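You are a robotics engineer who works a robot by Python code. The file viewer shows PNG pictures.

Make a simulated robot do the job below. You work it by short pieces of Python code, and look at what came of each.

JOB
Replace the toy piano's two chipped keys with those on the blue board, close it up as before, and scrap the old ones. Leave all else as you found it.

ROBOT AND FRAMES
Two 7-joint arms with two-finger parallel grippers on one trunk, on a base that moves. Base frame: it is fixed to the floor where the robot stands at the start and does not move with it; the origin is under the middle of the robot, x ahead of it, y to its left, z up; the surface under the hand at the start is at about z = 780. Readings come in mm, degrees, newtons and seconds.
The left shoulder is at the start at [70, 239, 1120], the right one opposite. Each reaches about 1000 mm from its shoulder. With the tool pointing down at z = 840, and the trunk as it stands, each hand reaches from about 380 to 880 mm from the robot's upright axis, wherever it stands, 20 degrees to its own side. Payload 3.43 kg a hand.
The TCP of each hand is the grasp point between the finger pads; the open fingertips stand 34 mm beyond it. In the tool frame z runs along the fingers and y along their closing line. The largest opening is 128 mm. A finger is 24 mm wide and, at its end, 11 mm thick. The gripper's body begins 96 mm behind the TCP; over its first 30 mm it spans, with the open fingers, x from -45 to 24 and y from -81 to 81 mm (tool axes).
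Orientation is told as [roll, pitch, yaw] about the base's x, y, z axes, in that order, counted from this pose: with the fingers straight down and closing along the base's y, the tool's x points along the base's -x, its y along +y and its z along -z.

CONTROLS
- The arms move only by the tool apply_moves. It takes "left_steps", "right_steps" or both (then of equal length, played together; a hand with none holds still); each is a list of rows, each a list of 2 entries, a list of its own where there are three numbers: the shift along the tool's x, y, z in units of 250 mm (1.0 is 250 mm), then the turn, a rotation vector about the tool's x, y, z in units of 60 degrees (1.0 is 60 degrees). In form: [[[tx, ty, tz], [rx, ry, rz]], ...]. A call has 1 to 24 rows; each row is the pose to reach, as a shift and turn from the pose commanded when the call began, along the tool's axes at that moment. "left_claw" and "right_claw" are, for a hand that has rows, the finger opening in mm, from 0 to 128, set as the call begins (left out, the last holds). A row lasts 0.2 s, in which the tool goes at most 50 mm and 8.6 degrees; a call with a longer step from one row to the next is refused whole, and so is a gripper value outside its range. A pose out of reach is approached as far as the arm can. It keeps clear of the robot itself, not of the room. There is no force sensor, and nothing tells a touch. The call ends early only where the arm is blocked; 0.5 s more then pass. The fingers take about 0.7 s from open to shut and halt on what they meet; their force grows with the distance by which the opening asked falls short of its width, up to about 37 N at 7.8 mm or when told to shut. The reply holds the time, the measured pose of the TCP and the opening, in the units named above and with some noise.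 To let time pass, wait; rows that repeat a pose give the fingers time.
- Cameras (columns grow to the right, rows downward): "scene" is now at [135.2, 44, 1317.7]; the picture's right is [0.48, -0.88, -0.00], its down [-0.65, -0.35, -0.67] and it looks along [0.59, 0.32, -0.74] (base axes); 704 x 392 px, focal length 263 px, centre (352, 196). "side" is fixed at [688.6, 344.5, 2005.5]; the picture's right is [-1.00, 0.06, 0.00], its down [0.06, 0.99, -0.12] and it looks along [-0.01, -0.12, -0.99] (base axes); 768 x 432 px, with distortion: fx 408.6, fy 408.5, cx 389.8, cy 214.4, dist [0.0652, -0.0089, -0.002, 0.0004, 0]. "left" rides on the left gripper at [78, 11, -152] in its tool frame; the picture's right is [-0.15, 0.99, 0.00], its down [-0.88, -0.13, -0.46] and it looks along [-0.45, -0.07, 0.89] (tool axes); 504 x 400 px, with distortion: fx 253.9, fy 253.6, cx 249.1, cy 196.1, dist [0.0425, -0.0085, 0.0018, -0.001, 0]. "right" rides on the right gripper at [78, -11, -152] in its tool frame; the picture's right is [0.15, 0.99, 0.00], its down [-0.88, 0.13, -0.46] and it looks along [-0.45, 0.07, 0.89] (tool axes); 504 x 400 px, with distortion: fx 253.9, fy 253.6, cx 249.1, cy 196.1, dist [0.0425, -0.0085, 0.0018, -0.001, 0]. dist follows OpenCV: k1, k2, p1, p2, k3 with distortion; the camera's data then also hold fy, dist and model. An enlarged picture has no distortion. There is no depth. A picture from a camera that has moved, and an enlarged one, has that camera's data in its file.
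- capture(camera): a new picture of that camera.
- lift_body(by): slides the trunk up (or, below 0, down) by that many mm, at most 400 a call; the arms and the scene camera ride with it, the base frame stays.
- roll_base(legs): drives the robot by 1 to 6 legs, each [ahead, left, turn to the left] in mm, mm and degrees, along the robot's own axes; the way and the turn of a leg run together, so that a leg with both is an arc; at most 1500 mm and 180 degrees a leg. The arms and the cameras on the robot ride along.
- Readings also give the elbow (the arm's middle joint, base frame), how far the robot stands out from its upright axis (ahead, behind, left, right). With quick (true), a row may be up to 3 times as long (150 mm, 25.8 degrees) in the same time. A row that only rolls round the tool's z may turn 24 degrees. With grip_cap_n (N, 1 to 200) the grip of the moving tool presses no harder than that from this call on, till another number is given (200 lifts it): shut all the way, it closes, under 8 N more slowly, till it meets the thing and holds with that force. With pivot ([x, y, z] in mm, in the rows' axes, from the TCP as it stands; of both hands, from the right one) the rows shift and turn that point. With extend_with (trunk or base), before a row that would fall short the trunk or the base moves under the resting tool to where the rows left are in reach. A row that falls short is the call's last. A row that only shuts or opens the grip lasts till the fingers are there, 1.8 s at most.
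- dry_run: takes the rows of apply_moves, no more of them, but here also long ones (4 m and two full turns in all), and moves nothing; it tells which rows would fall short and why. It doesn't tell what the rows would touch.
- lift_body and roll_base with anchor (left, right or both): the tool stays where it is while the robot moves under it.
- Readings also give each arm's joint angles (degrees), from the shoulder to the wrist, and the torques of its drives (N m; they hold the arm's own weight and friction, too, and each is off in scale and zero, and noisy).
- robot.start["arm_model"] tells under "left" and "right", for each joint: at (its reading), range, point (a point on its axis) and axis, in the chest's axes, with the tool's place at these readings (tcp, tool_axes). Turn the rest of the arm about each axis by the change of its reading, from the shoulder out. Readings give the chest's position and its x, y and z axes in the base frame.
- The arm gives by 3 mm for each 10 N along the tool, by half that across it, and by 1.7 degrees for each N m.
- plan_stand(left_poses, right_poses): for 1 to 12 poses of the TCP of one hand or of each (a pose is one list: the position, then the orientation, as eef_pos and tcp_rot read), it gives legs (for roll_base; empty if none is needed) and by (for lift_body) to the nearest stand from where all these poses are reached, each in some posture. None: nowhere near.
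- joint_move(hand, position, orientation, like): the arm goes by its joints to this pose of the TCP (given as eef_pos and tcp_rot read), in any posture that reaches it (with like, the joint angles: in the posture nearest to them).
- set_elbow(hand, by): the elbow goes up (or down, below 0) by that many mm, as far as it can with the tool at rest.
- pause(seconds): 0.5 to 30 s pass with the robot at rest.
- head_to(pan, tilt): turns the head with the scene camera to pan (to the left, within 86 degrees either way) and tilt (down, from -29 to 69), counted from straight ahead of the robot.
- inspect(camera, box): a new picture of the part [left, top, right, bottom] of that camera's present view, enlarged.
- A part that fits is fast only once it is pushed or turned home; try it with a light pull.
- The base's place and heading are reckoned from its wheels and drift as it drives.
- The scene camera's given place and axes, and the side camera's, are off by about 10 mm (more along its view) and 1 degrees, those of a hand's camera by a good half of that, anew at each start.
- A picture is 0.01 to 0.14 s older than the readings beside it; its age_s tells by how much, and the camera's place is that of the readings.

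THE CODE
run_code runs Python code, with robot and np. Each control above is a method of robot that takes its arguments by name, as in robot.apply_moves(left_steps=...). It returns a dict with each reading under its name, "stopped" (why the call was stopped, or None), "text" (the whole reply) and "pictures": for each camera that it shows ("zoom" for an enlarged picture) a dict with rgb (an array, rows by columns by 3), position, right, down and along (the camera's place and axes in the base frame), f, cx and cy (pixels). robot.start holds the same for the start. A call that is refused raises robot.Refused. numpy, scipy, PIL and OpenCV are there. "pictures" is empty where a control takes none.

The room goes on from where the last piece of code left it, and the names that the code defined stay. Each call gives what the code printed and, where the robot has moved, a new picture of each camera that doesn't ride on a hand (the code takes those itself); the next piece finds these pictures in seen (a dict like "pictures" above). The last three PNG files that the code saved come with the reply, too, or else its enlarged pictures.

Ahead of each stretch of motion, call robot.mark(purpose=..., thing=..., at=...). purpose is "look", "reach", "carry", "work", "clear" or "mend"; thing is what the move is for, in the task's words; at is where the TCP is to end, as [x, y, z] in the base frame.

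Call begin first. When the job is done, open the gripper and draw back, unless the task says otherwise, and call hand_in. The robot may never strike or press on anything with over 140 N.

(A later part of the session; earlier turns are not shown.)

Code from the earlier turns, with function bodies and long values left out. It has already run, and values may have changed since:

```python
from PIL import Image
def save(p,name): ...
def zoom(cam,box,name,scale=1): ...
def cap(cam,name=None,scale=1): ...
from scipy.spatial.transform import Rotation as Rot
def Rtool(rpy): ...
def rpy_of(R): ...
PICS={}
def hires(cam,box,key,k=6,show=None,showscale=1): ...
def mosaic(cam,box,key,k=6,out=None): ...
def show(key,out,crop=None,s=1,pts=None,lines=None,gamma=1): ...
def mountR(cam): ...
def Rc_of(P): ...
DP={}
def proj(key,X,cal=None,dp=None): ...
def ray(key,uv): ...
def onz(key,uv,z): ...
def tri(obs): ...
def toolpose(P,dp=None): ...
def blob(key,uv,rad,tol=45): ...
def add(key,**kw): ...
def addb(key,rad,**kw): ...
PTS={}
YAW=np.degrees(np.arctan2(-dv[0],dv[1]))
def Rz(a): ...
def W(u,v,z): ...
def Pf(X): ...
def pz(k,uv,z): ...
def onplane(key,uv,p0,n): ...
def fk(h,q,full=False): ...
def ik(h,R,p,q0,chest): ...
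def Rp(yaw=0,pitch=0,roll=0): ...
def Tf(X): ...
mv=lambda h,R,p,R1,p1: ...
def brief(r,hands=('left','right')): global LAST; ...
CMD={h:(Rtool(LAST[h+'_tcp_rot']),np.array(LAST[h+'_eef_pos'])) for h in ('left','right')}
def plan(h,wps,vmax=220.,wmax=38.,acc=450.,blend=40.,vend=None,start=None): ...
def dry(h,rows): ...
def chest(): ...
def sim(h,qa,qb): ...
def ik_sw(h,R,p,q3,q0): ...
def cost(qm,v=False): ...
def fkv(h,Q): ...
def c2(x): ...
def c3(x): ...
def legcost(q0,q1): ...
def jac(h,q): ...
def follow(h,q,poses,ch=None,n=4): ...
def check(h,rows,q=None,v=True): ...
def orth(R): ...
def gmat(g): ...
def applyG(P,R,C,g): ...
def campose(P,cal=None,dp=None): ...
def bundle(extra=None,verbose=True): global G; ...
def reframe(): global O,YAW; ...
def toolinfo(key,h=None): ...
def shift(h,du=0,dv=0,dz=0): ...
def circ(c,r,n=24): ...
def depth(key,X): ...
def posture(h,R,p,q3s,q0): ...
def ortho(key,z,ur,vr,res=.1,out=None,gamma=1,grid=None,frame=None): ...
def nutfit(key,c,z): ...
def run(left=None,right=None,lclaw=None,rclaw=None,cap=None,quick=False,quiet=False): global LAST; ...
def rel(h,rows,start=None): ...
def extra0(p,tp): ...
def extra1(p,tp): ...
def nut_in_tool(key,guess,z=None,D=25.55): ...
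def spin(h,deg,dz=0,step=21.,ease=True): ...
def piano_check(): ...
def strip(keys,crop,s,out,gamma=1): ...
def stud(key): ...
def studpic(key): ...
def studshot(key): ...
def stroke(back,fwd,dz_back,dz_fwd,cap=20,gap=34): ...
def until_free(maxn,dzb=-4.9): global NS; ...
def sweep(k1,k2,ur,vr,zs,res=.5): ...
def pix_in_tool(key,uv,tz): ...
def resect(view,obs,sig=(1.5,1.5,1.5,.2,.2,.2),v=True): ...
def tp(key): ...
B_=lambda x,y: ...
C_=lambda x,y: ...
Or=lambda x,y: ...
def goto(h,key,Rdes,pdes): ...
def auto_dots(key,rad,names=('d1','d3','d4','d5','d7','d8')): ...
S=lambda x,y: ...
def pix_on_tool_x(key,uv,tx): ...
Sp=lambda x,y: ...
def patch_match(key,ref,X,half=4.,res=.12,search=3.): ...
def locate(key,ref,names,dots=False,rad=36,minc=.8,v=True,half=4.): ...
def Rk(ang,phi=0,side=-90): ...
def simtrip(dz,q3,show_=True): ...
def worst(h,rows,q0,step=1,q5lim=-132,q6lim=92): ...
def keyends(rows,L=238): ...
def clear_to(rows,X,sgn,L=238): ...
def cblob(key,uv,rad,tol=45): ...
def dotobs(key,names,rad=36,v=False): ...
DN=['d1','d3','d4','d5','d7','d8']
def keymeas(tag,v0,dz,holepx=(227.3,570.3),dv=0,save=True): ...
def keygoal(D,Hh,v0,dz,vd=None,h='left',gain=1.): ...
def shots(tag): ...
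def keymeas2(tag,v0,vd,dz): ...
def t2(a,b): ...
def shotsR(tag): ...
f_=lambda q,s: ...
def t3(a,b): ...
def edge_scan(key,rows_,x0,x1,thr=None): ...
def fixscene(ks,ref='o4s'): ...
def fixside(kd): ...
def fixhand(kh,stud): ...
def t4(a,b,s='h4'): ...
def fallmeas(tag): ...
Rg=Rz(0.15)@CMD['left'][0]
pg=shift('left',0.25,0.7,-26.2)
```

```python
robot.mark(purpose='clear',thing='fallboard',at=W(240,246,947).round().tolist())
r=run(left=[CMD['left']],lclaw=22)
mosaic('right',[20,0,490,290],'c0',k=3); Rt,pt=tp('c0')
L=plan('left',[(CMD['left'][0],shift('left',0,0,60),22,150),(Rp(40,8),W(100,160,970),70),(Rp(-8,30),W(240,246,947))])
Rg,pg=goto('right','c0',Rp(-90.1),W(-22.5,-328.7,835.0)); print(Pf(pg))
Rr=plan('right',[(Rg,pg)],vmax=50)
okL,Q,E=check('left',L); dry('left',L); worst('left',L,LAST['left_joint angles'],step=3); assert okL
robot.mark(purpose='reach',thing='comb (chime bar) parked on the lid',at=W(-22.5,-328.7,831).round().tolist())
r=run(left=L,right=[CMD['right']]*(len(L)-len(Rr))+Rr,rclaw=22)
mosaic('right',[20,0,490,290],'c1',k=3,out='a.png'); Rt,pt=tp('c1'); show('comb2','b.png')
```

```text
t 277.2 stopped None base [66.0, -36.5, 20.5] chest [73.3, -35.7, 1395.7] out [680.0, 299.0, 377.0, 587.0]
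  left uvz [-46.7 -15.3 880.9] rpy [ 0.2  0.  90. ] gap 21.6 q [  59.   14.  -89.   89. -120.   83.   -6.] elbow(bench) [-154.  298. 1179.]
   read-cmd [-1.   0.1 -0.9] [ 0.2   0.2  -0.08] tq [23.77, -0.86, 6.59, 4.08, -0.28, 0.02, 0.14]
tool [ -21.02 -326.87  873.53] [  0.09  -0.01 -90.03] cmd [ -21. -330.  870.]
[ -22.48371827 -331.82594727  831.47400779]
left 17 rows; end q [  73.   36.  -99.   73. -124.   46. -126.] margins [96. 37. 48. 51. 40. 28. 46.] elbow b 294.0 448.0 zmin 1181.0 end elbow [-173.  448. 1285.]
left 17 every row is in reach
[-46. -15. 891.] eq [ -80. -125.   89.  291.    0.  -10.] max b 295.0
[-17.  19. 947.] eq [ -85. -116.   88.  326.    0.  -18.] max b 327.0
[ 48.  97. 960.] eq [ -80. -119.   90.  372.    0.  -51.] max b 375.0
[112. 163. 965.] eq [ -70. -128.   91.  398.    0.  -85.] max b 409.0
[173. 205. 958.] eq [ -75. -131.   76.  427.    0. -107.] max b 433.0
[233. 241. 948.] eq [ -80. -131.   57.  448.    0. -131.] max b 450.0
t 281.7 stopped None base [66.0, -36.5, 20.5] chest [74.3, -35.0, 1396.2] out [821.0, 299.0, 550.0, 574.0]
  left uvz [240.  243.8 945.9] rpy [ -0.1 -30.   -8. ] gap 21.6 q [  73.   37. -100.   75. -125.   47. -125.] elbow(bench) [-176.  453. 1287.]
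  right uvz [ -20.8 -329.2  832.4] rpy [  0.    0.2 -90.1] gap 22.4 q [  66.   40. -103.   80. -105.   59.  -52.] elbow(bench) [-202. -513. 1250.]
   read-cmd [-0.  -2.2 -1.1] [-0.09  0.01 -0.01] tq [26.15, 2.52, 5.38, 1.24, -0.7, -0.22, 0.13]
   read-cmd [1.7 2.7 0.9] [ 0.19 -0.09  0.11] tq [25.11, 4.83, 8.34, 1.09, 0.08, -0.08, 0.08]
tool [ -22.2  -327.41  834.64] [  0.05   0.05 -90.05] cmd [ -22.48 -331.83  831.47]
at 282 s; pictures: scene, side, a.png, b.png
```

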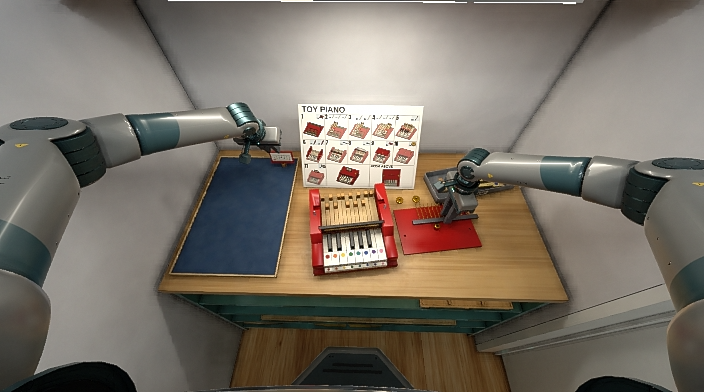

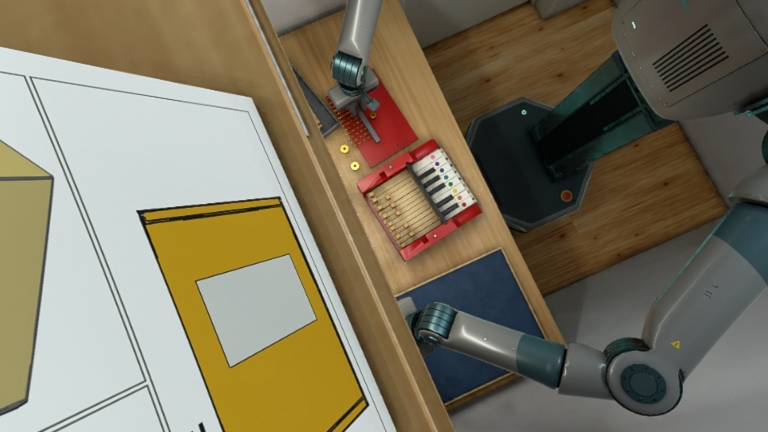

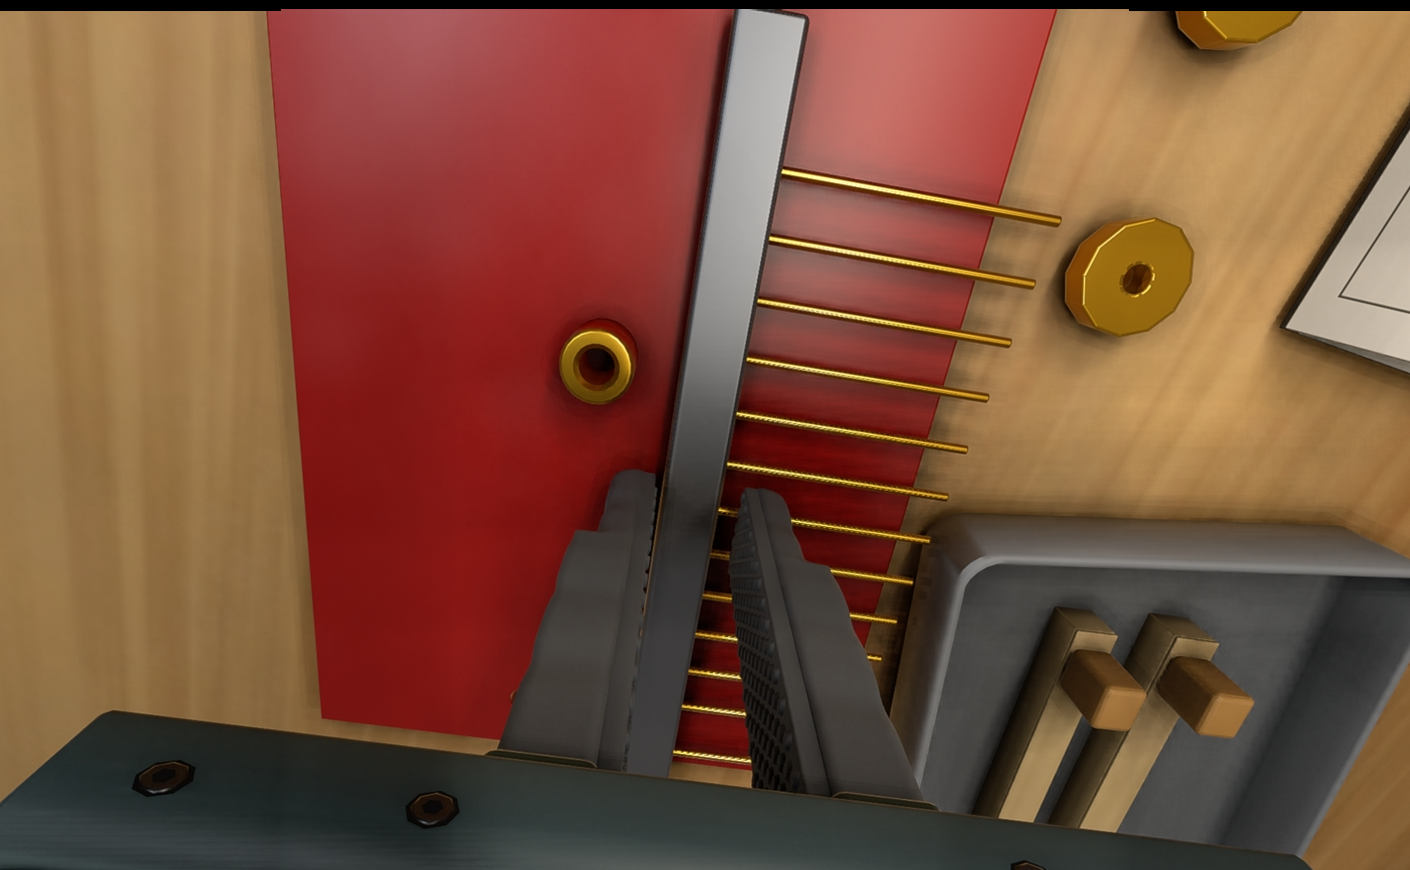

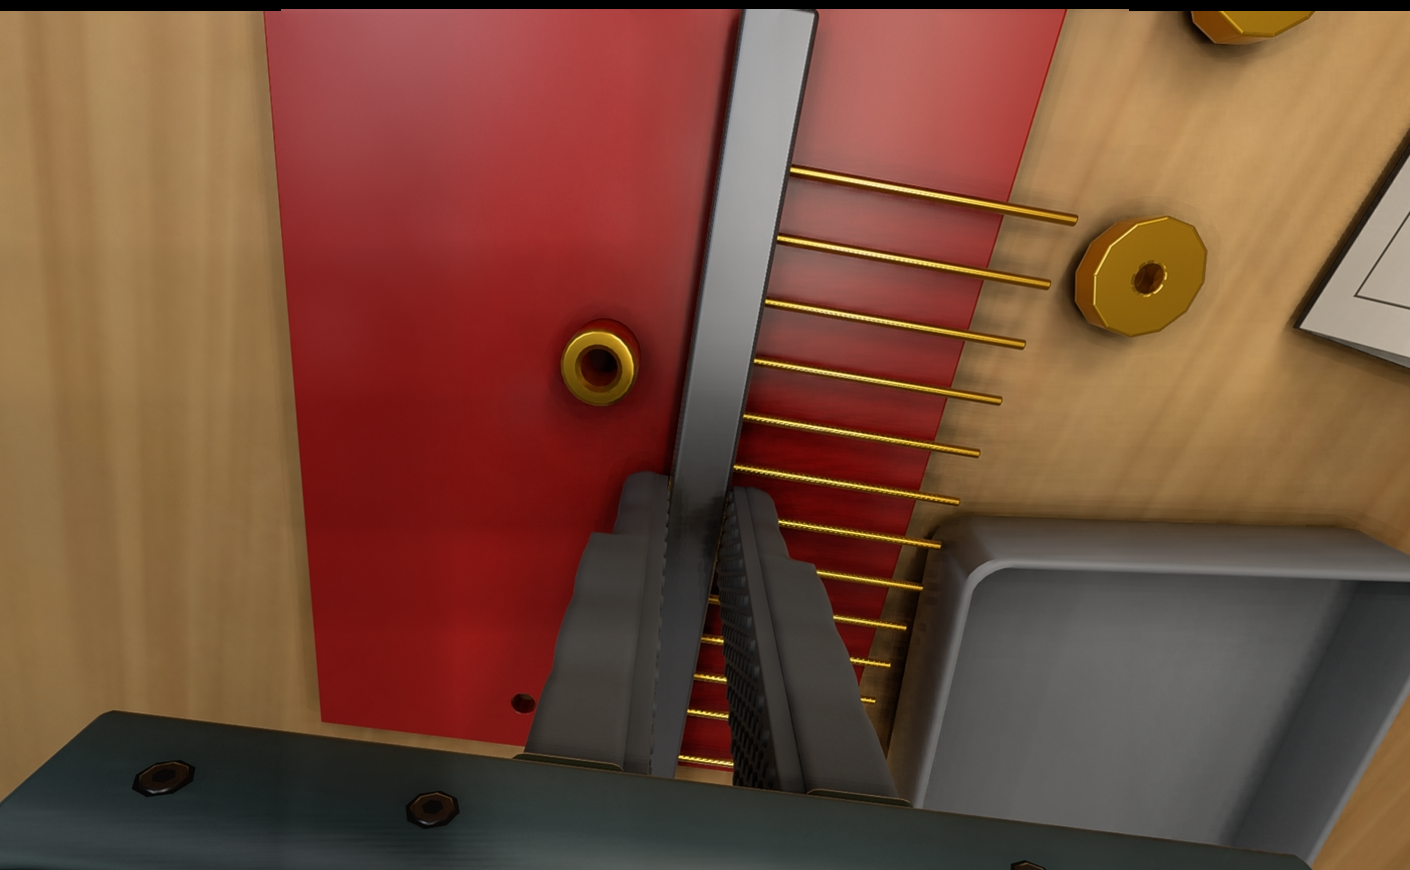

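```python
def relpose(key,ref,feats,half=5.,minc=.85):
    DP[key]=np.zeros(6); obs=[]
    for uv,z in feats:
        X=onz(ref,uv,z); q,c=patch_match(key,ref,X,half=half)
        if c>minc: obs.append((key,X,q))
    resect(key,obs,sig=(3,3,3,.2,.2,.2)); Rt,pt=toolpose(PICS[key]); Rr_,pr=toolpose(PICS[ref])
    print('now - ref',(Pf(pt)-Pf(pr)).round(2),np.degrees(Rot.from_matrix(Rt@Rr_.T).as_rotvec()@Rz(YAW)).round(2)); return Rt,pt
FE=[((600,367),808.5),((1149,278),796),((322,722),790),((1296,327),786),((985,567),815)]
FC=[((1076,220),795),((1049,284),795),((1024,344),795),((1000,400),795),((978,453),795),((791,170),796),((766,301),796),((744,416),796)]
relpose('c1','comb2',FE); relpose('c1','comb2',FC)
Rt,pt=relpose('c1','comb2',FE+FC)
print('comb in comb2 vs comb0/comb1'); 
for k in ('comb0','comb1','comb2'): print(k,pix_in_tool(k,(1076,220),35.5).round(1))
show('comb0','a.png'); show('comb1','b.png')
```

```text
resect c1 [-0.37  0.51  1.32 -0.02 -0.05  0.04] res [[0.1, 0.0], [-0.0, 0.1], [-0.1, -0.0], [-0.0, -0.0], [0.0, -0.1]]
now - ref [0.77 0.4  2.91] [ 0.2  -0.16  0.03]
resect c1 [-0.08  1.1   0.24 -0.05  0.05 -0.  ] res [[0.3, 0.1], [-3.9, -0.7], [0.1, 0.4], [0.6, 0.3], [0.6, 0.2], [-0.2, 0.5], [-0.1, -0.3], [-0.1, -0.9]]
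now - ref [1.37 0.37 4.18] [ 0.18 -0.23  0.12]
resect c1 [ 0.61  0.68  1.18 -0.   -0.2   0.05] res [[-2.1, -0.3], [-1.9, -0.6], [-0.6, -0.6], [-1.2, -0.8], [-1.8, -0.7], [2.9, -0.4], [-1.5, -0.8], [2.5, 0.8], [2.9, 1.1], [2.8, 1.3], [0.1, 0.6], [0.4, 0.5], [0.6, 0.4]]
now - ref [1.32 0.43 3.1 ] [ 0.19 -0.03 -0.03]
comb in comb2 vs comb0/comb1
comb0 [86.7 75.5 35.5]
comb1 [86.7 75.5 35.5]
comb2 [86.7 75.5 35.5]
at 282 s; pictures: a.png, b.png
```

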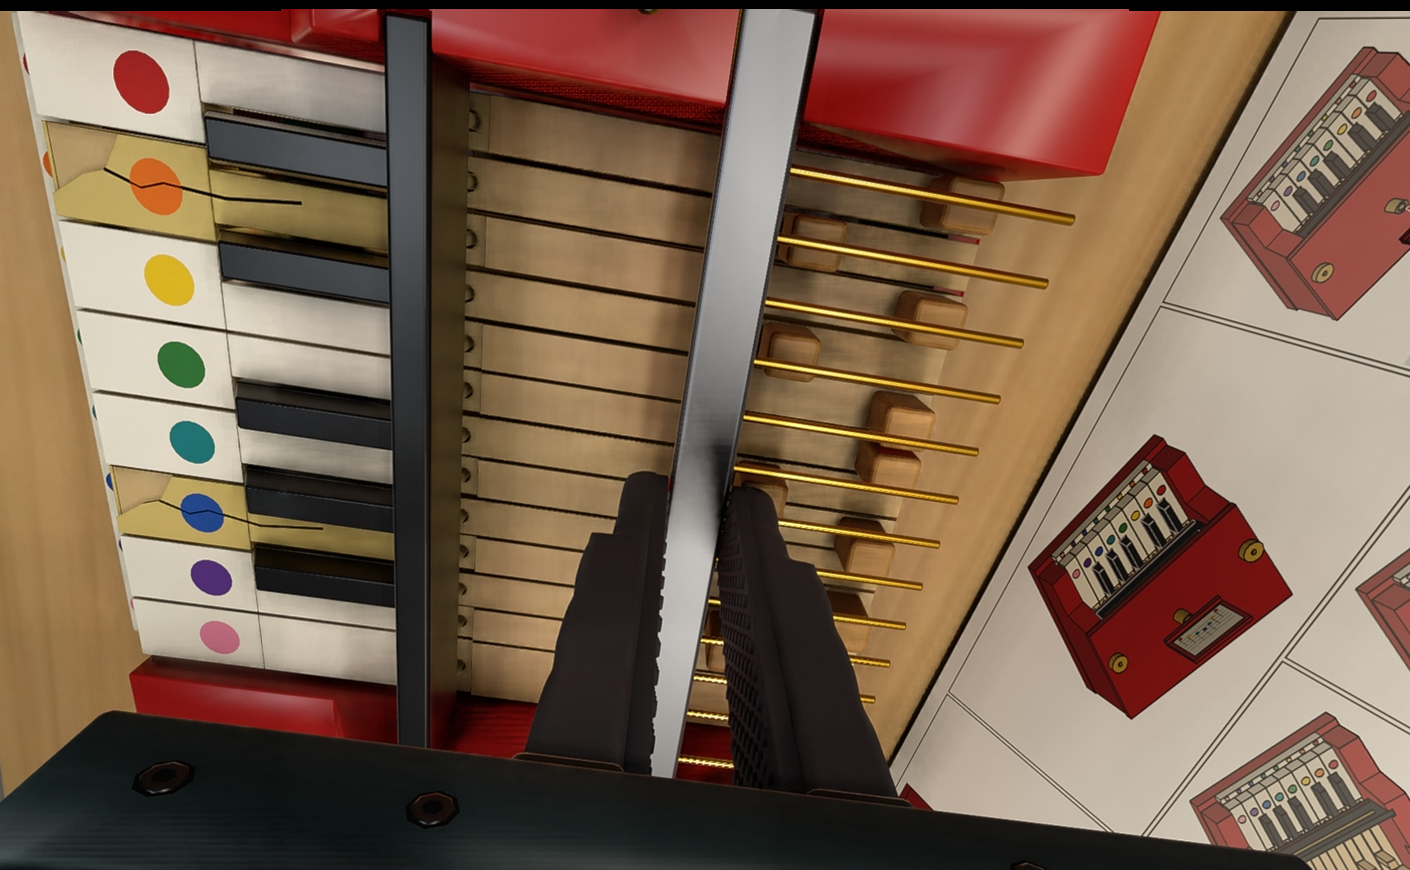

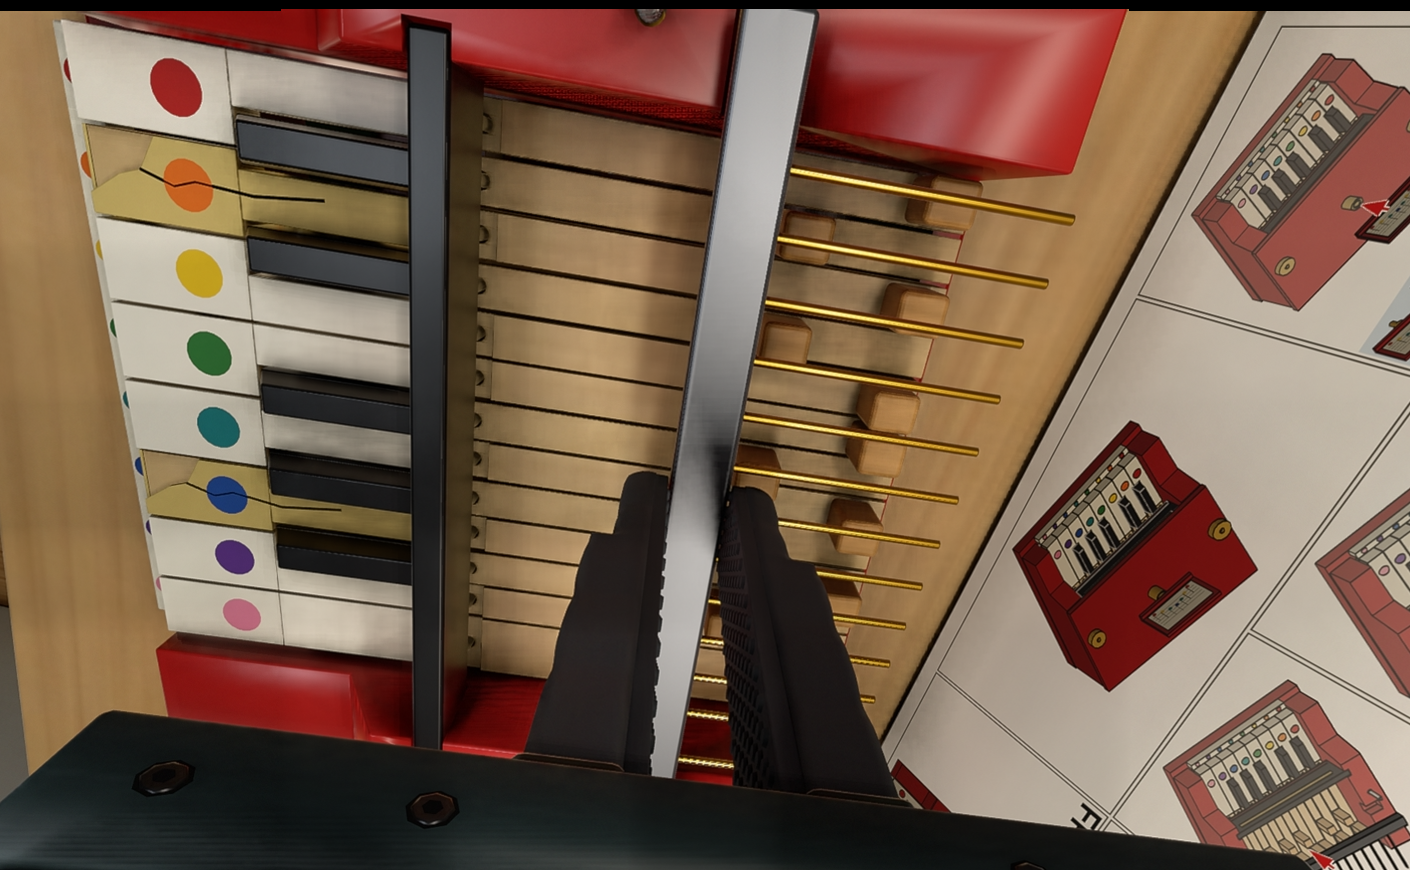

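```python
pg=shift('right',-1.1,-0.3,-3.1)
r=run(right=[(CMD['right'][0],pg+[0,0,1.5]),(CMD['right'][0],pg)])
mosaic('right',[20,0,490,290],'c2',k=3)
relpose('c2','comb2',FE); relpose('c2','comb2',FC)
mosaic('right',[215,140,300,208],'c2z',k=6); show('c2z','a.png',s=2,gamma=.8)
```

```text
t 282.5 stopped None base [66.0, -36.5, 20.5] chest [74.3, -35.1, 1396.2] out [820.0, 299.0, 550.0, 574.0]
  right uvz [ -23.3 -329.   829. ] rpy [  0.    0.2 -90.1] gap 22.4 q [  66.   40. -103.   80. -105.   59.  -52.] elbow(bench) [-203. -511. 1250.]
   read-cmd [0.3 3.1 0.6] [ 0.19 -0.09  0.11] tq [24.87, 5.19, 8.01, 1.09, 0.09, -0.13, 0.07]
resect c2 [-0.57  0.73 -0.38  0.    0.01  0.06] res [[-0.1, -0.3], [0.3, -0.1], [0.2, 0.1], [-0.1, 0.1], [-0.3, 0.2]]
now - ref [-1.16 -0.57 -0.41] [ 0.22 -0.1   0.04]
resect c2 [-0.1   1.31 -1.46 -0.04  0.06  0.01] res [[0.5, 0.1], [-3.4, -0.7], [0.4, 0.4], [0.4, 0.3], [0.4, 0.2], [-0.3, 0.5], [-0.2, -0.3], [-0.1, -0.8]]
now - ref [-0.54 -0.61  0.87] [ 0.18 -0.13  0.11]
at 283 s; pictures: scene, side, a.png
```

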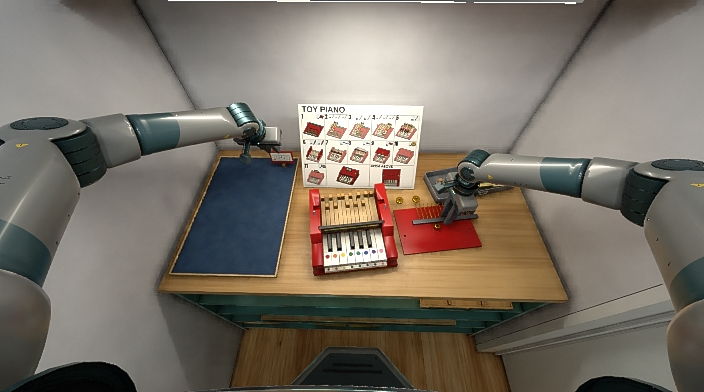

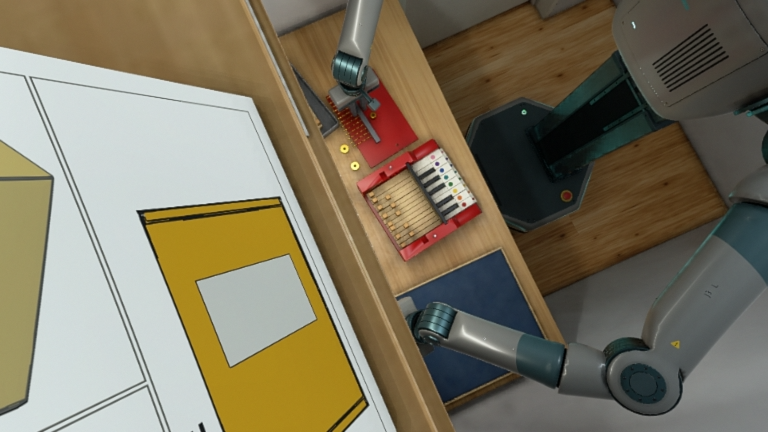

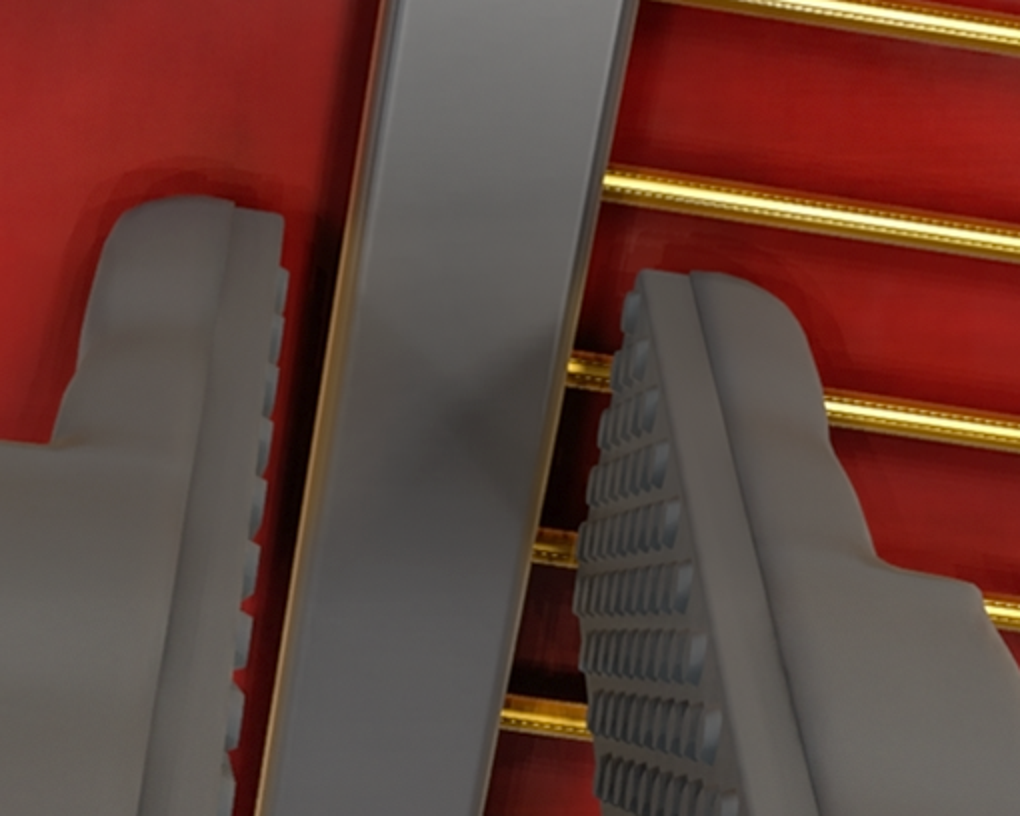

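```python
r=run(right=[(CMD['right'][0],shift('right',0.3,0.2,-0.7))])
mosaic('right',[20,0,490,290],'c3',k=3)
relpose('c3','comb2',FE); relpose('c3','comb2',FC)
r=run(right=[CMD['right']]*2,rclaw=0,cap=200)
mosaic('right',[20,0,490,290],'c4',k=3)
relpose('c4','comb2',FE); relpose('c4','comb2',FC)
assert 14<r['right_finger_gap']<16.5
robot.mark(purpose='carry',thing='comb (chime bar) into its slots',at=W(27,0,900).round().tolist())
r=run(right=plan('right',[(CMD['right'][0],shift('right',-4,0,10),3),(CMD['right'][0],shift('right',-6,0,30))],vmax=35))
mosaic('right',[20,0,490,290],'c5',k=3,out='a.png')
```

```text
t 282.8 stopped None base [66.0, -36.5, 20.5] chest [74.3, -35.1, 1396.2] out [820.0, 299.0, 550.0, 574.0]
  right uvz [ -23.1 -329.1  828.8] rpy [  0.    0.2 -90.1] gap 22.4 q [  66.   40. -103.   80. -105.   59.  -52.] elbow(bench) [-203. -511. 1250.]
   read-cmd [0.2 2.8 1.1] [ 0.19 -0.09  0.11] tq [25.02, 4.33, 8.0, 1.12, 0.09, -0.06, 0.13]
resect c3 [-0.55  0.62 -0.37 -0.03  0.01  0.04] res [[-0.1, -0.3], [-0.0, -0.0], [0.2, 0.2], [0.1, 0.3], [-0.1, -0.1]]
now - ref [-0.94 -0.57 -0.53] [ 0.19 -0.1   0.05]
resect c3 [-0.07  1.23 -1.39 -0.05  0.06 -0.01] res [[0.1, 0.1], [-3.2, -0.5], [0.6, 0.1], [0.5, 0.4], [0.5, 0.3], [-0.2, 0.5], [-0.2, -0.2], [-0.1, -0.8]]
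now - ref [-0.3  -0.61  0.69] [ 0.17 -0.12  0.12]
t 284.2 stopped None base [66.0, -36.5, 20.5] chest [74.2, -35.0, 1396.2] out [820.0, 299.0, 550.0, 573.0]
  right uvz [ -23.  -329.1  828.8] rpy [  0.    0.2 -90.1] gap 15.7 q [  66.   40. -103.   79. -105.   59.  -52.] elbow(bench) [-203. -511. 1250.]
   read-cmd [0.3 2.8 1.1] [ 0.19 -0.09  0.11] tq [25.33, 5.89, 7.64, 0.82, 0.01, -0.03, 0.0]
resect c4 [-0.66  0.68 -0.31 -0.02  0.03  0.06] res [[0.1, -0.4], [-0.0, 0.2], [0.2, 0.3], [0.3, -0.0], [-0.5, 0.0]]
now - ref [-0.86 -0.59 -0.6 ] [ 0.22 -0.08  0.05]
resect c4 [ 0.04  1.26 -1.38 -0.05  0.06  0.01] res [[0.1, -0.0], [-3.9, -0.2], [0.5, 0.4], [0.5, 0.3], [0.5, 0.2], [-0.3, 0.4], [-0.2, -0.3], [-0.1, -0.8]]
now - ref [-0.06 -0.58  0.65] [ 0.19 -0.09  0.11]
t 285.6 stopped None base [66.0, -36.5, 20.5] chest [74.5, -35.3, 1396.2] out [820.0, 299.0, 550.0, 588.0]
  right uvz [ -27.9 -330.7  856.8] rpy [  0.    0.2 -90.1] gap 15.7 q [  68.   43. -103.   84. -105.   61.  -50.] elbow(bench) [-210. -526. 1263.]
   read-cmd [ 1.4  1.3 -0.9] [ 0.19 -0.09  0.11] tq [26.71, 4.98, 9.78, 1.86, 0.15, 0.01, 0.05]
at 286 s; pictures: scene, side, a.png
```

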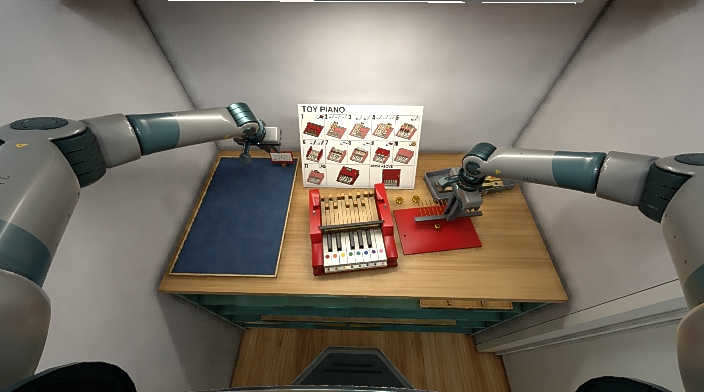

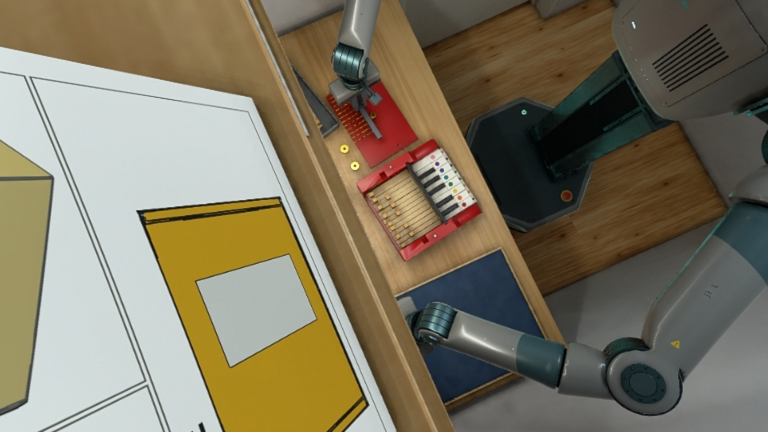

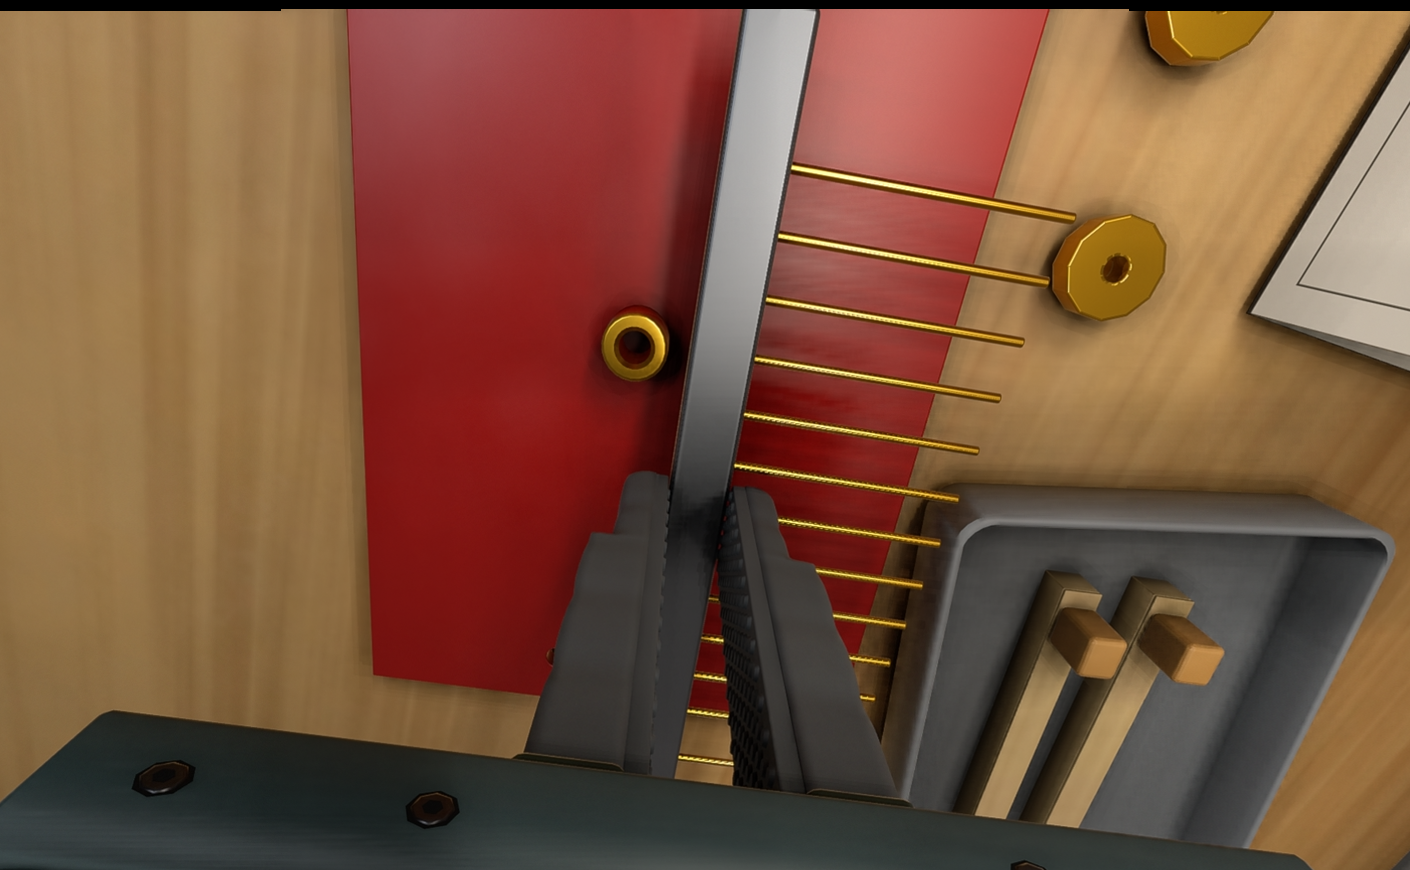

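```python
for k in ('c4','c5'):
    print(k,[cblob(k,q,8,tol=90)[0].round(1).tolist() for q in [(1070,217),(975,451)]])
Rq=CMD['right'][0]
rows=plan('right',[(Rq,W(-22,-320,942),35),(Rq,W(27.4,-3.4,942),12),(Rq,W(27.4,-3.4,912),0,45)],vmax=150,acc=280)
ok,Q,E=check('right',rows); dry('right',rows); assert ok
r=run(right=rows)
shotsR('c6'); fixside('c6d'); show('c6','a.png'); show('c6s','b.png',s=1.7); show('c6d','c.png',s=1.4)
```

```text
c4 [[1070.0, 217.1], [975.2, 451.1]]
c5 [[1067.8, 216.7], [972.2, 450.0]]
right 19 rows; end q [  72.    8. -101.   74. -104.   73.  -28.] margins [ 95.  31.  44.  52.  60.  40. 121.] elbow b -533.0 -288.0 zmin 1256.0 end elbow [-112. -288. 1256.]
right 19 every row is in reach
t 290.6 stopped None base [66.0, -36.5, 20.5] chest [74.5, -34.3, 1395.9] out [821.0, 299.0, 552.0, 350.0]
  right uvz [ 26.7  -2.1 911.2] rpy [ -0.1   0.1 -90.1] gap 15.7 q [  72.    9. -101.   76. -105.   72.  -27.] elbow(bench) [-112. -293. 1260.]
   read-cmd [-0.7  1.3 -0.8] [0.09 0.01 0.11] tq [30.44, -0.69, 9.34, 2.36, 0.03, -0.09, 0.07]
at 291 s; pictures: scene, side, a.png, b.png, c.png
```

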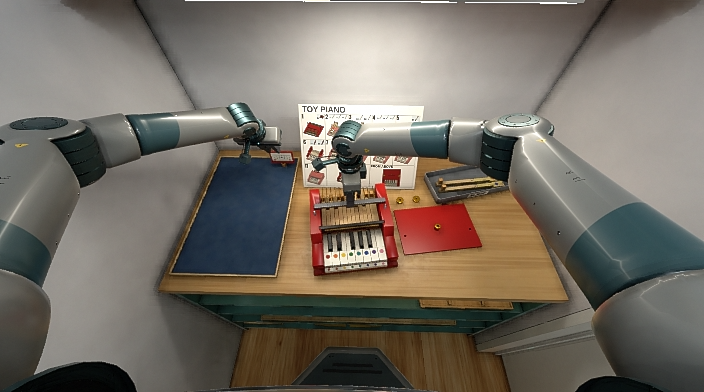

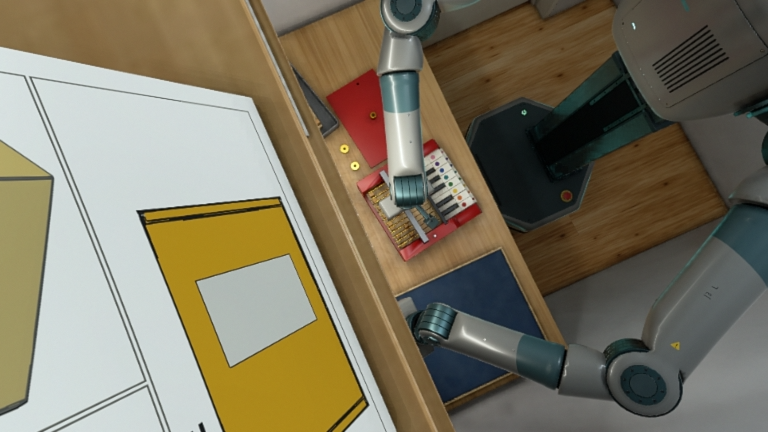

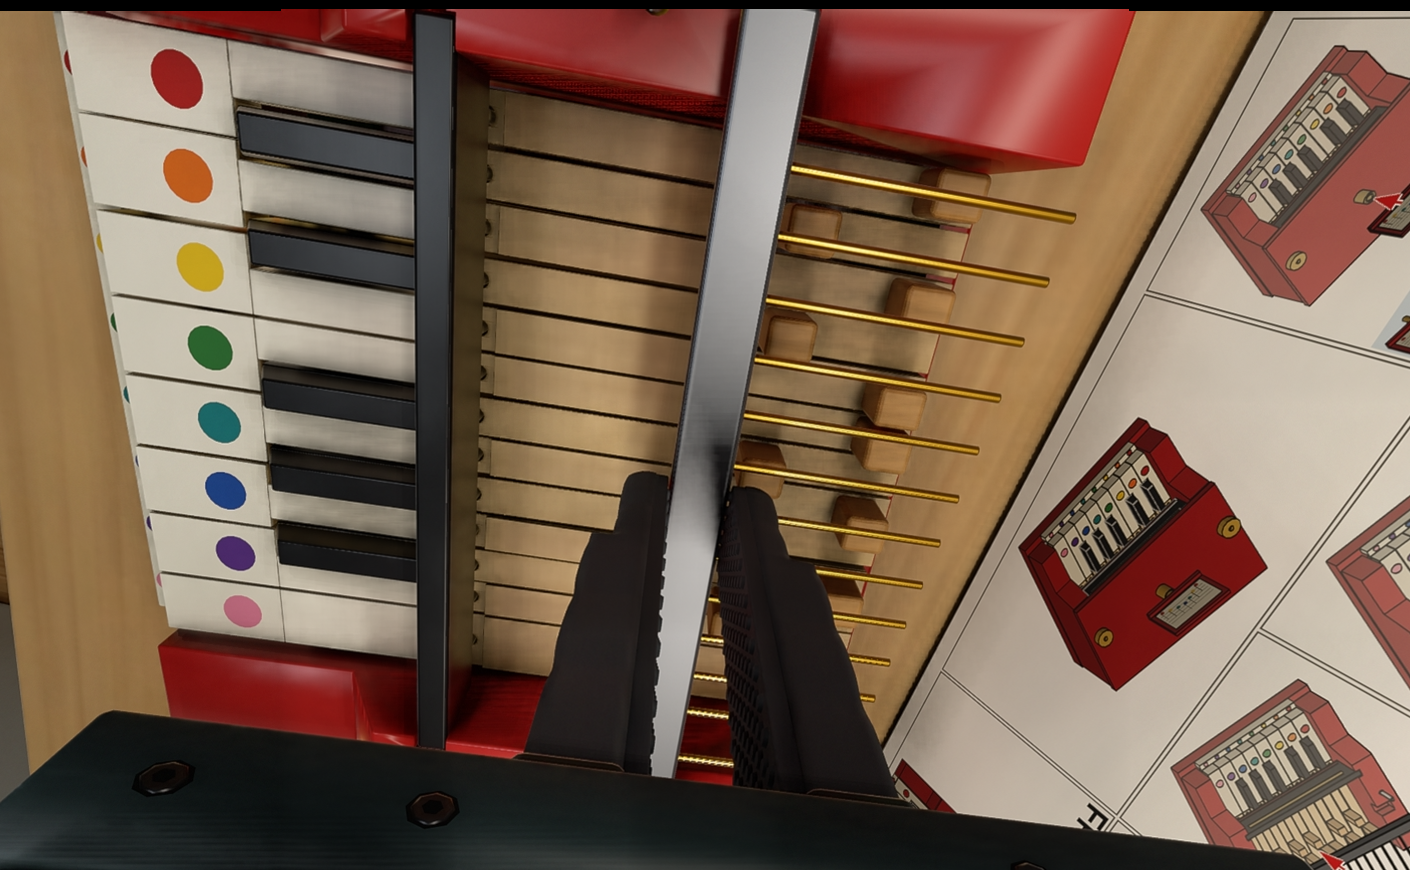

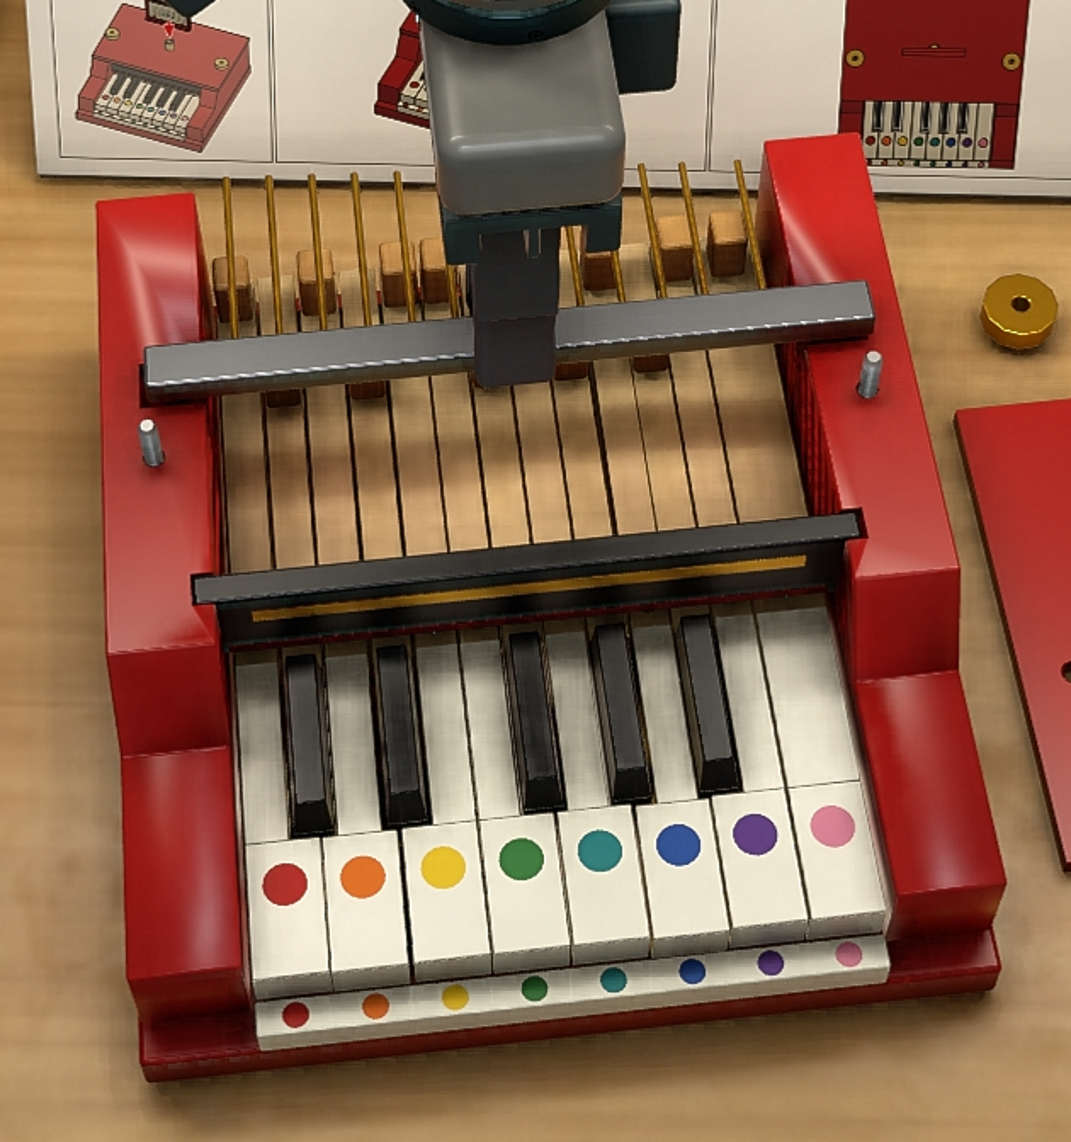

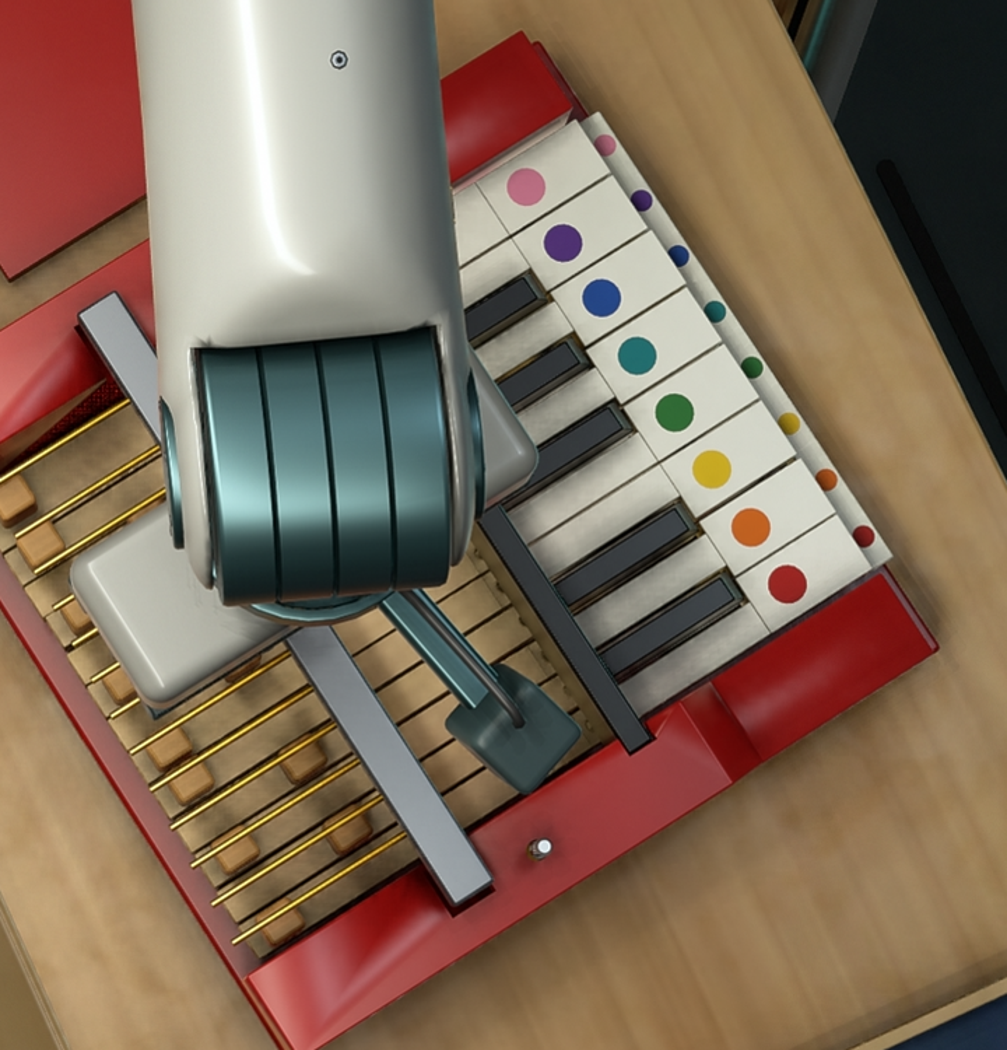

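```python
def combmeas(tag,shoot=True):
    if shoot: shotsR(tag)
    fixside(tag+'d'); DP[tag]=np.zeros(6); oh=dotobs(tag,DN,rad=45)
    for X in [PTS['ckL']]+[W(*x) for x in [(82.7,30.1,850.2),(82.7,-10.2,850.2)]][:0]:
        q,c=patch_match(tag,'comb1',X,half=5.)
        if c>.85: oh.append((tag,X,q))
    resect(tag,oh); Rt,pt=tp(tag); zt=Pf(pt)[2]-30.9
    a=np.hstack([ortho(tag+'d',zt,(14,40),(96,124),res=.05,grid=2,gamma=.7),ortho(tag+'d',zt,(14,40),(-124,-96),res=.05,grid=2,gamma=.7)])
    b=np.hstack([ortho('sd12',869.3,(14,40),(96,124),res=.05,grid=2,gamma=.7),ortho('sd12',869.3,(14,40),(-124,-96),res=.05,grid=2,gamma=.7)])
    Image.fromarray(np.vstack([a,b])).save('a.png')
combmeas('c6',False)
fixscene('c6s')
print(t4((143,347),(453,906),'c6').round(1),t4((148,388),(493,884),'c6').round(1),t4((865,282),(79,313),'c6').round(1),t4((874,320),(115,292),'c6').round(1))
```

```text
resect c6 [-0.22  0.73 -0.03 -0.01 -0.07  0.05] res [[-0.2, -0.0], [-0.0, -0.3], [0.0, -0.1], [0.0, -0.0], [0.1, 0.1], [0.1, 0.2], [-0.0, 0.2]]
tool [ 26.28  -2.44 913.16] [  0.04   0.   -90.1 ] cmd [ 27.4  -3.4 912. ]
scene 10 0.56
[ 34.6 113.1 880.8] [ 19.8 113.1 879.5] [  33.2 -117.   881.5] [  19.2 -117.2  880.2]
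at 291 s; pictures: a.png
```

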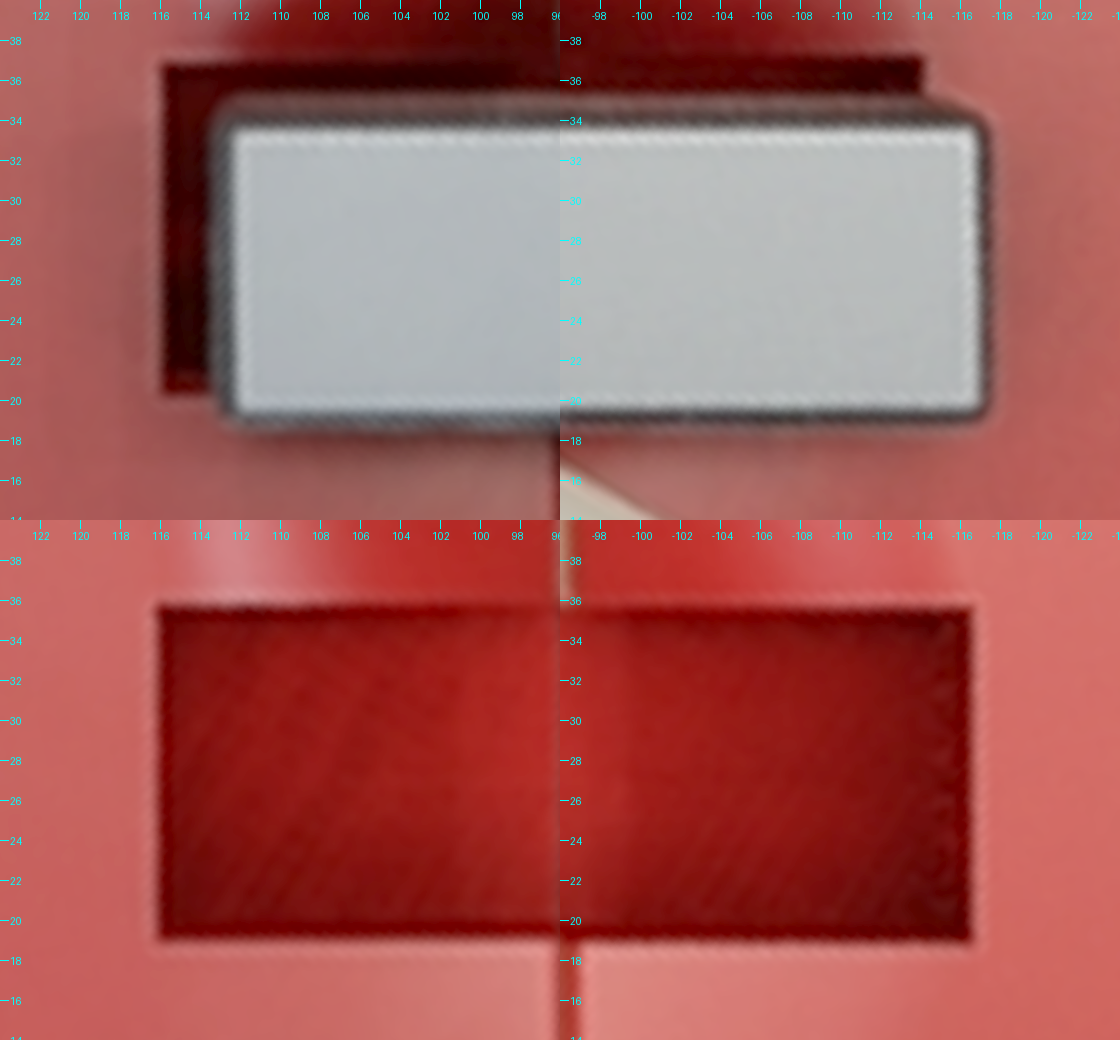

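```python
pg=shift('right',0.85,1.9,-1.2)
r=run(right=[(CMD['right'][0],pg+[0,0,.7]),(CMD['right'][0],pg)])
combmeas('c7')
```

```text
t 291.3 stopped None base [66.0, -36.5, 20.5] chest [74.5, -34.1, 1395.9] out [821.0, 299.0, 552.0, 346.0]
  right uvz [ 27.3   0.9 911.1] rpy [ -0.1   0.1 -90.1] gap 15.7 q [  72.    8. -101.   75. -105.   72.  -27.] elbow(bench) [-110. -288. 1256.]
   read-cmd [-0.9  2.4  0.3] [0.09 0.01 0.11] tq [30.19, -2.13, 9.41, 1.94, -0.03, -0.09, 0.2]
resect c7 [ 0.11  0.52 -1.25  0.01 -0.03 -0.  ] res [[-0.2, 0.1], [-0.1, -0.3], [0.0, -0.1], [0.0, -0.0], [0.1, 0.1], [0.0, 0.2], [0.1, 0.1]]
tool [ 28.24   0.48 911.69] [ -0.18   0.02 -90.06] cmd [ 28.25  -1.5  910.8 ]
at 291 s; pictures: scene, side, a.png
```

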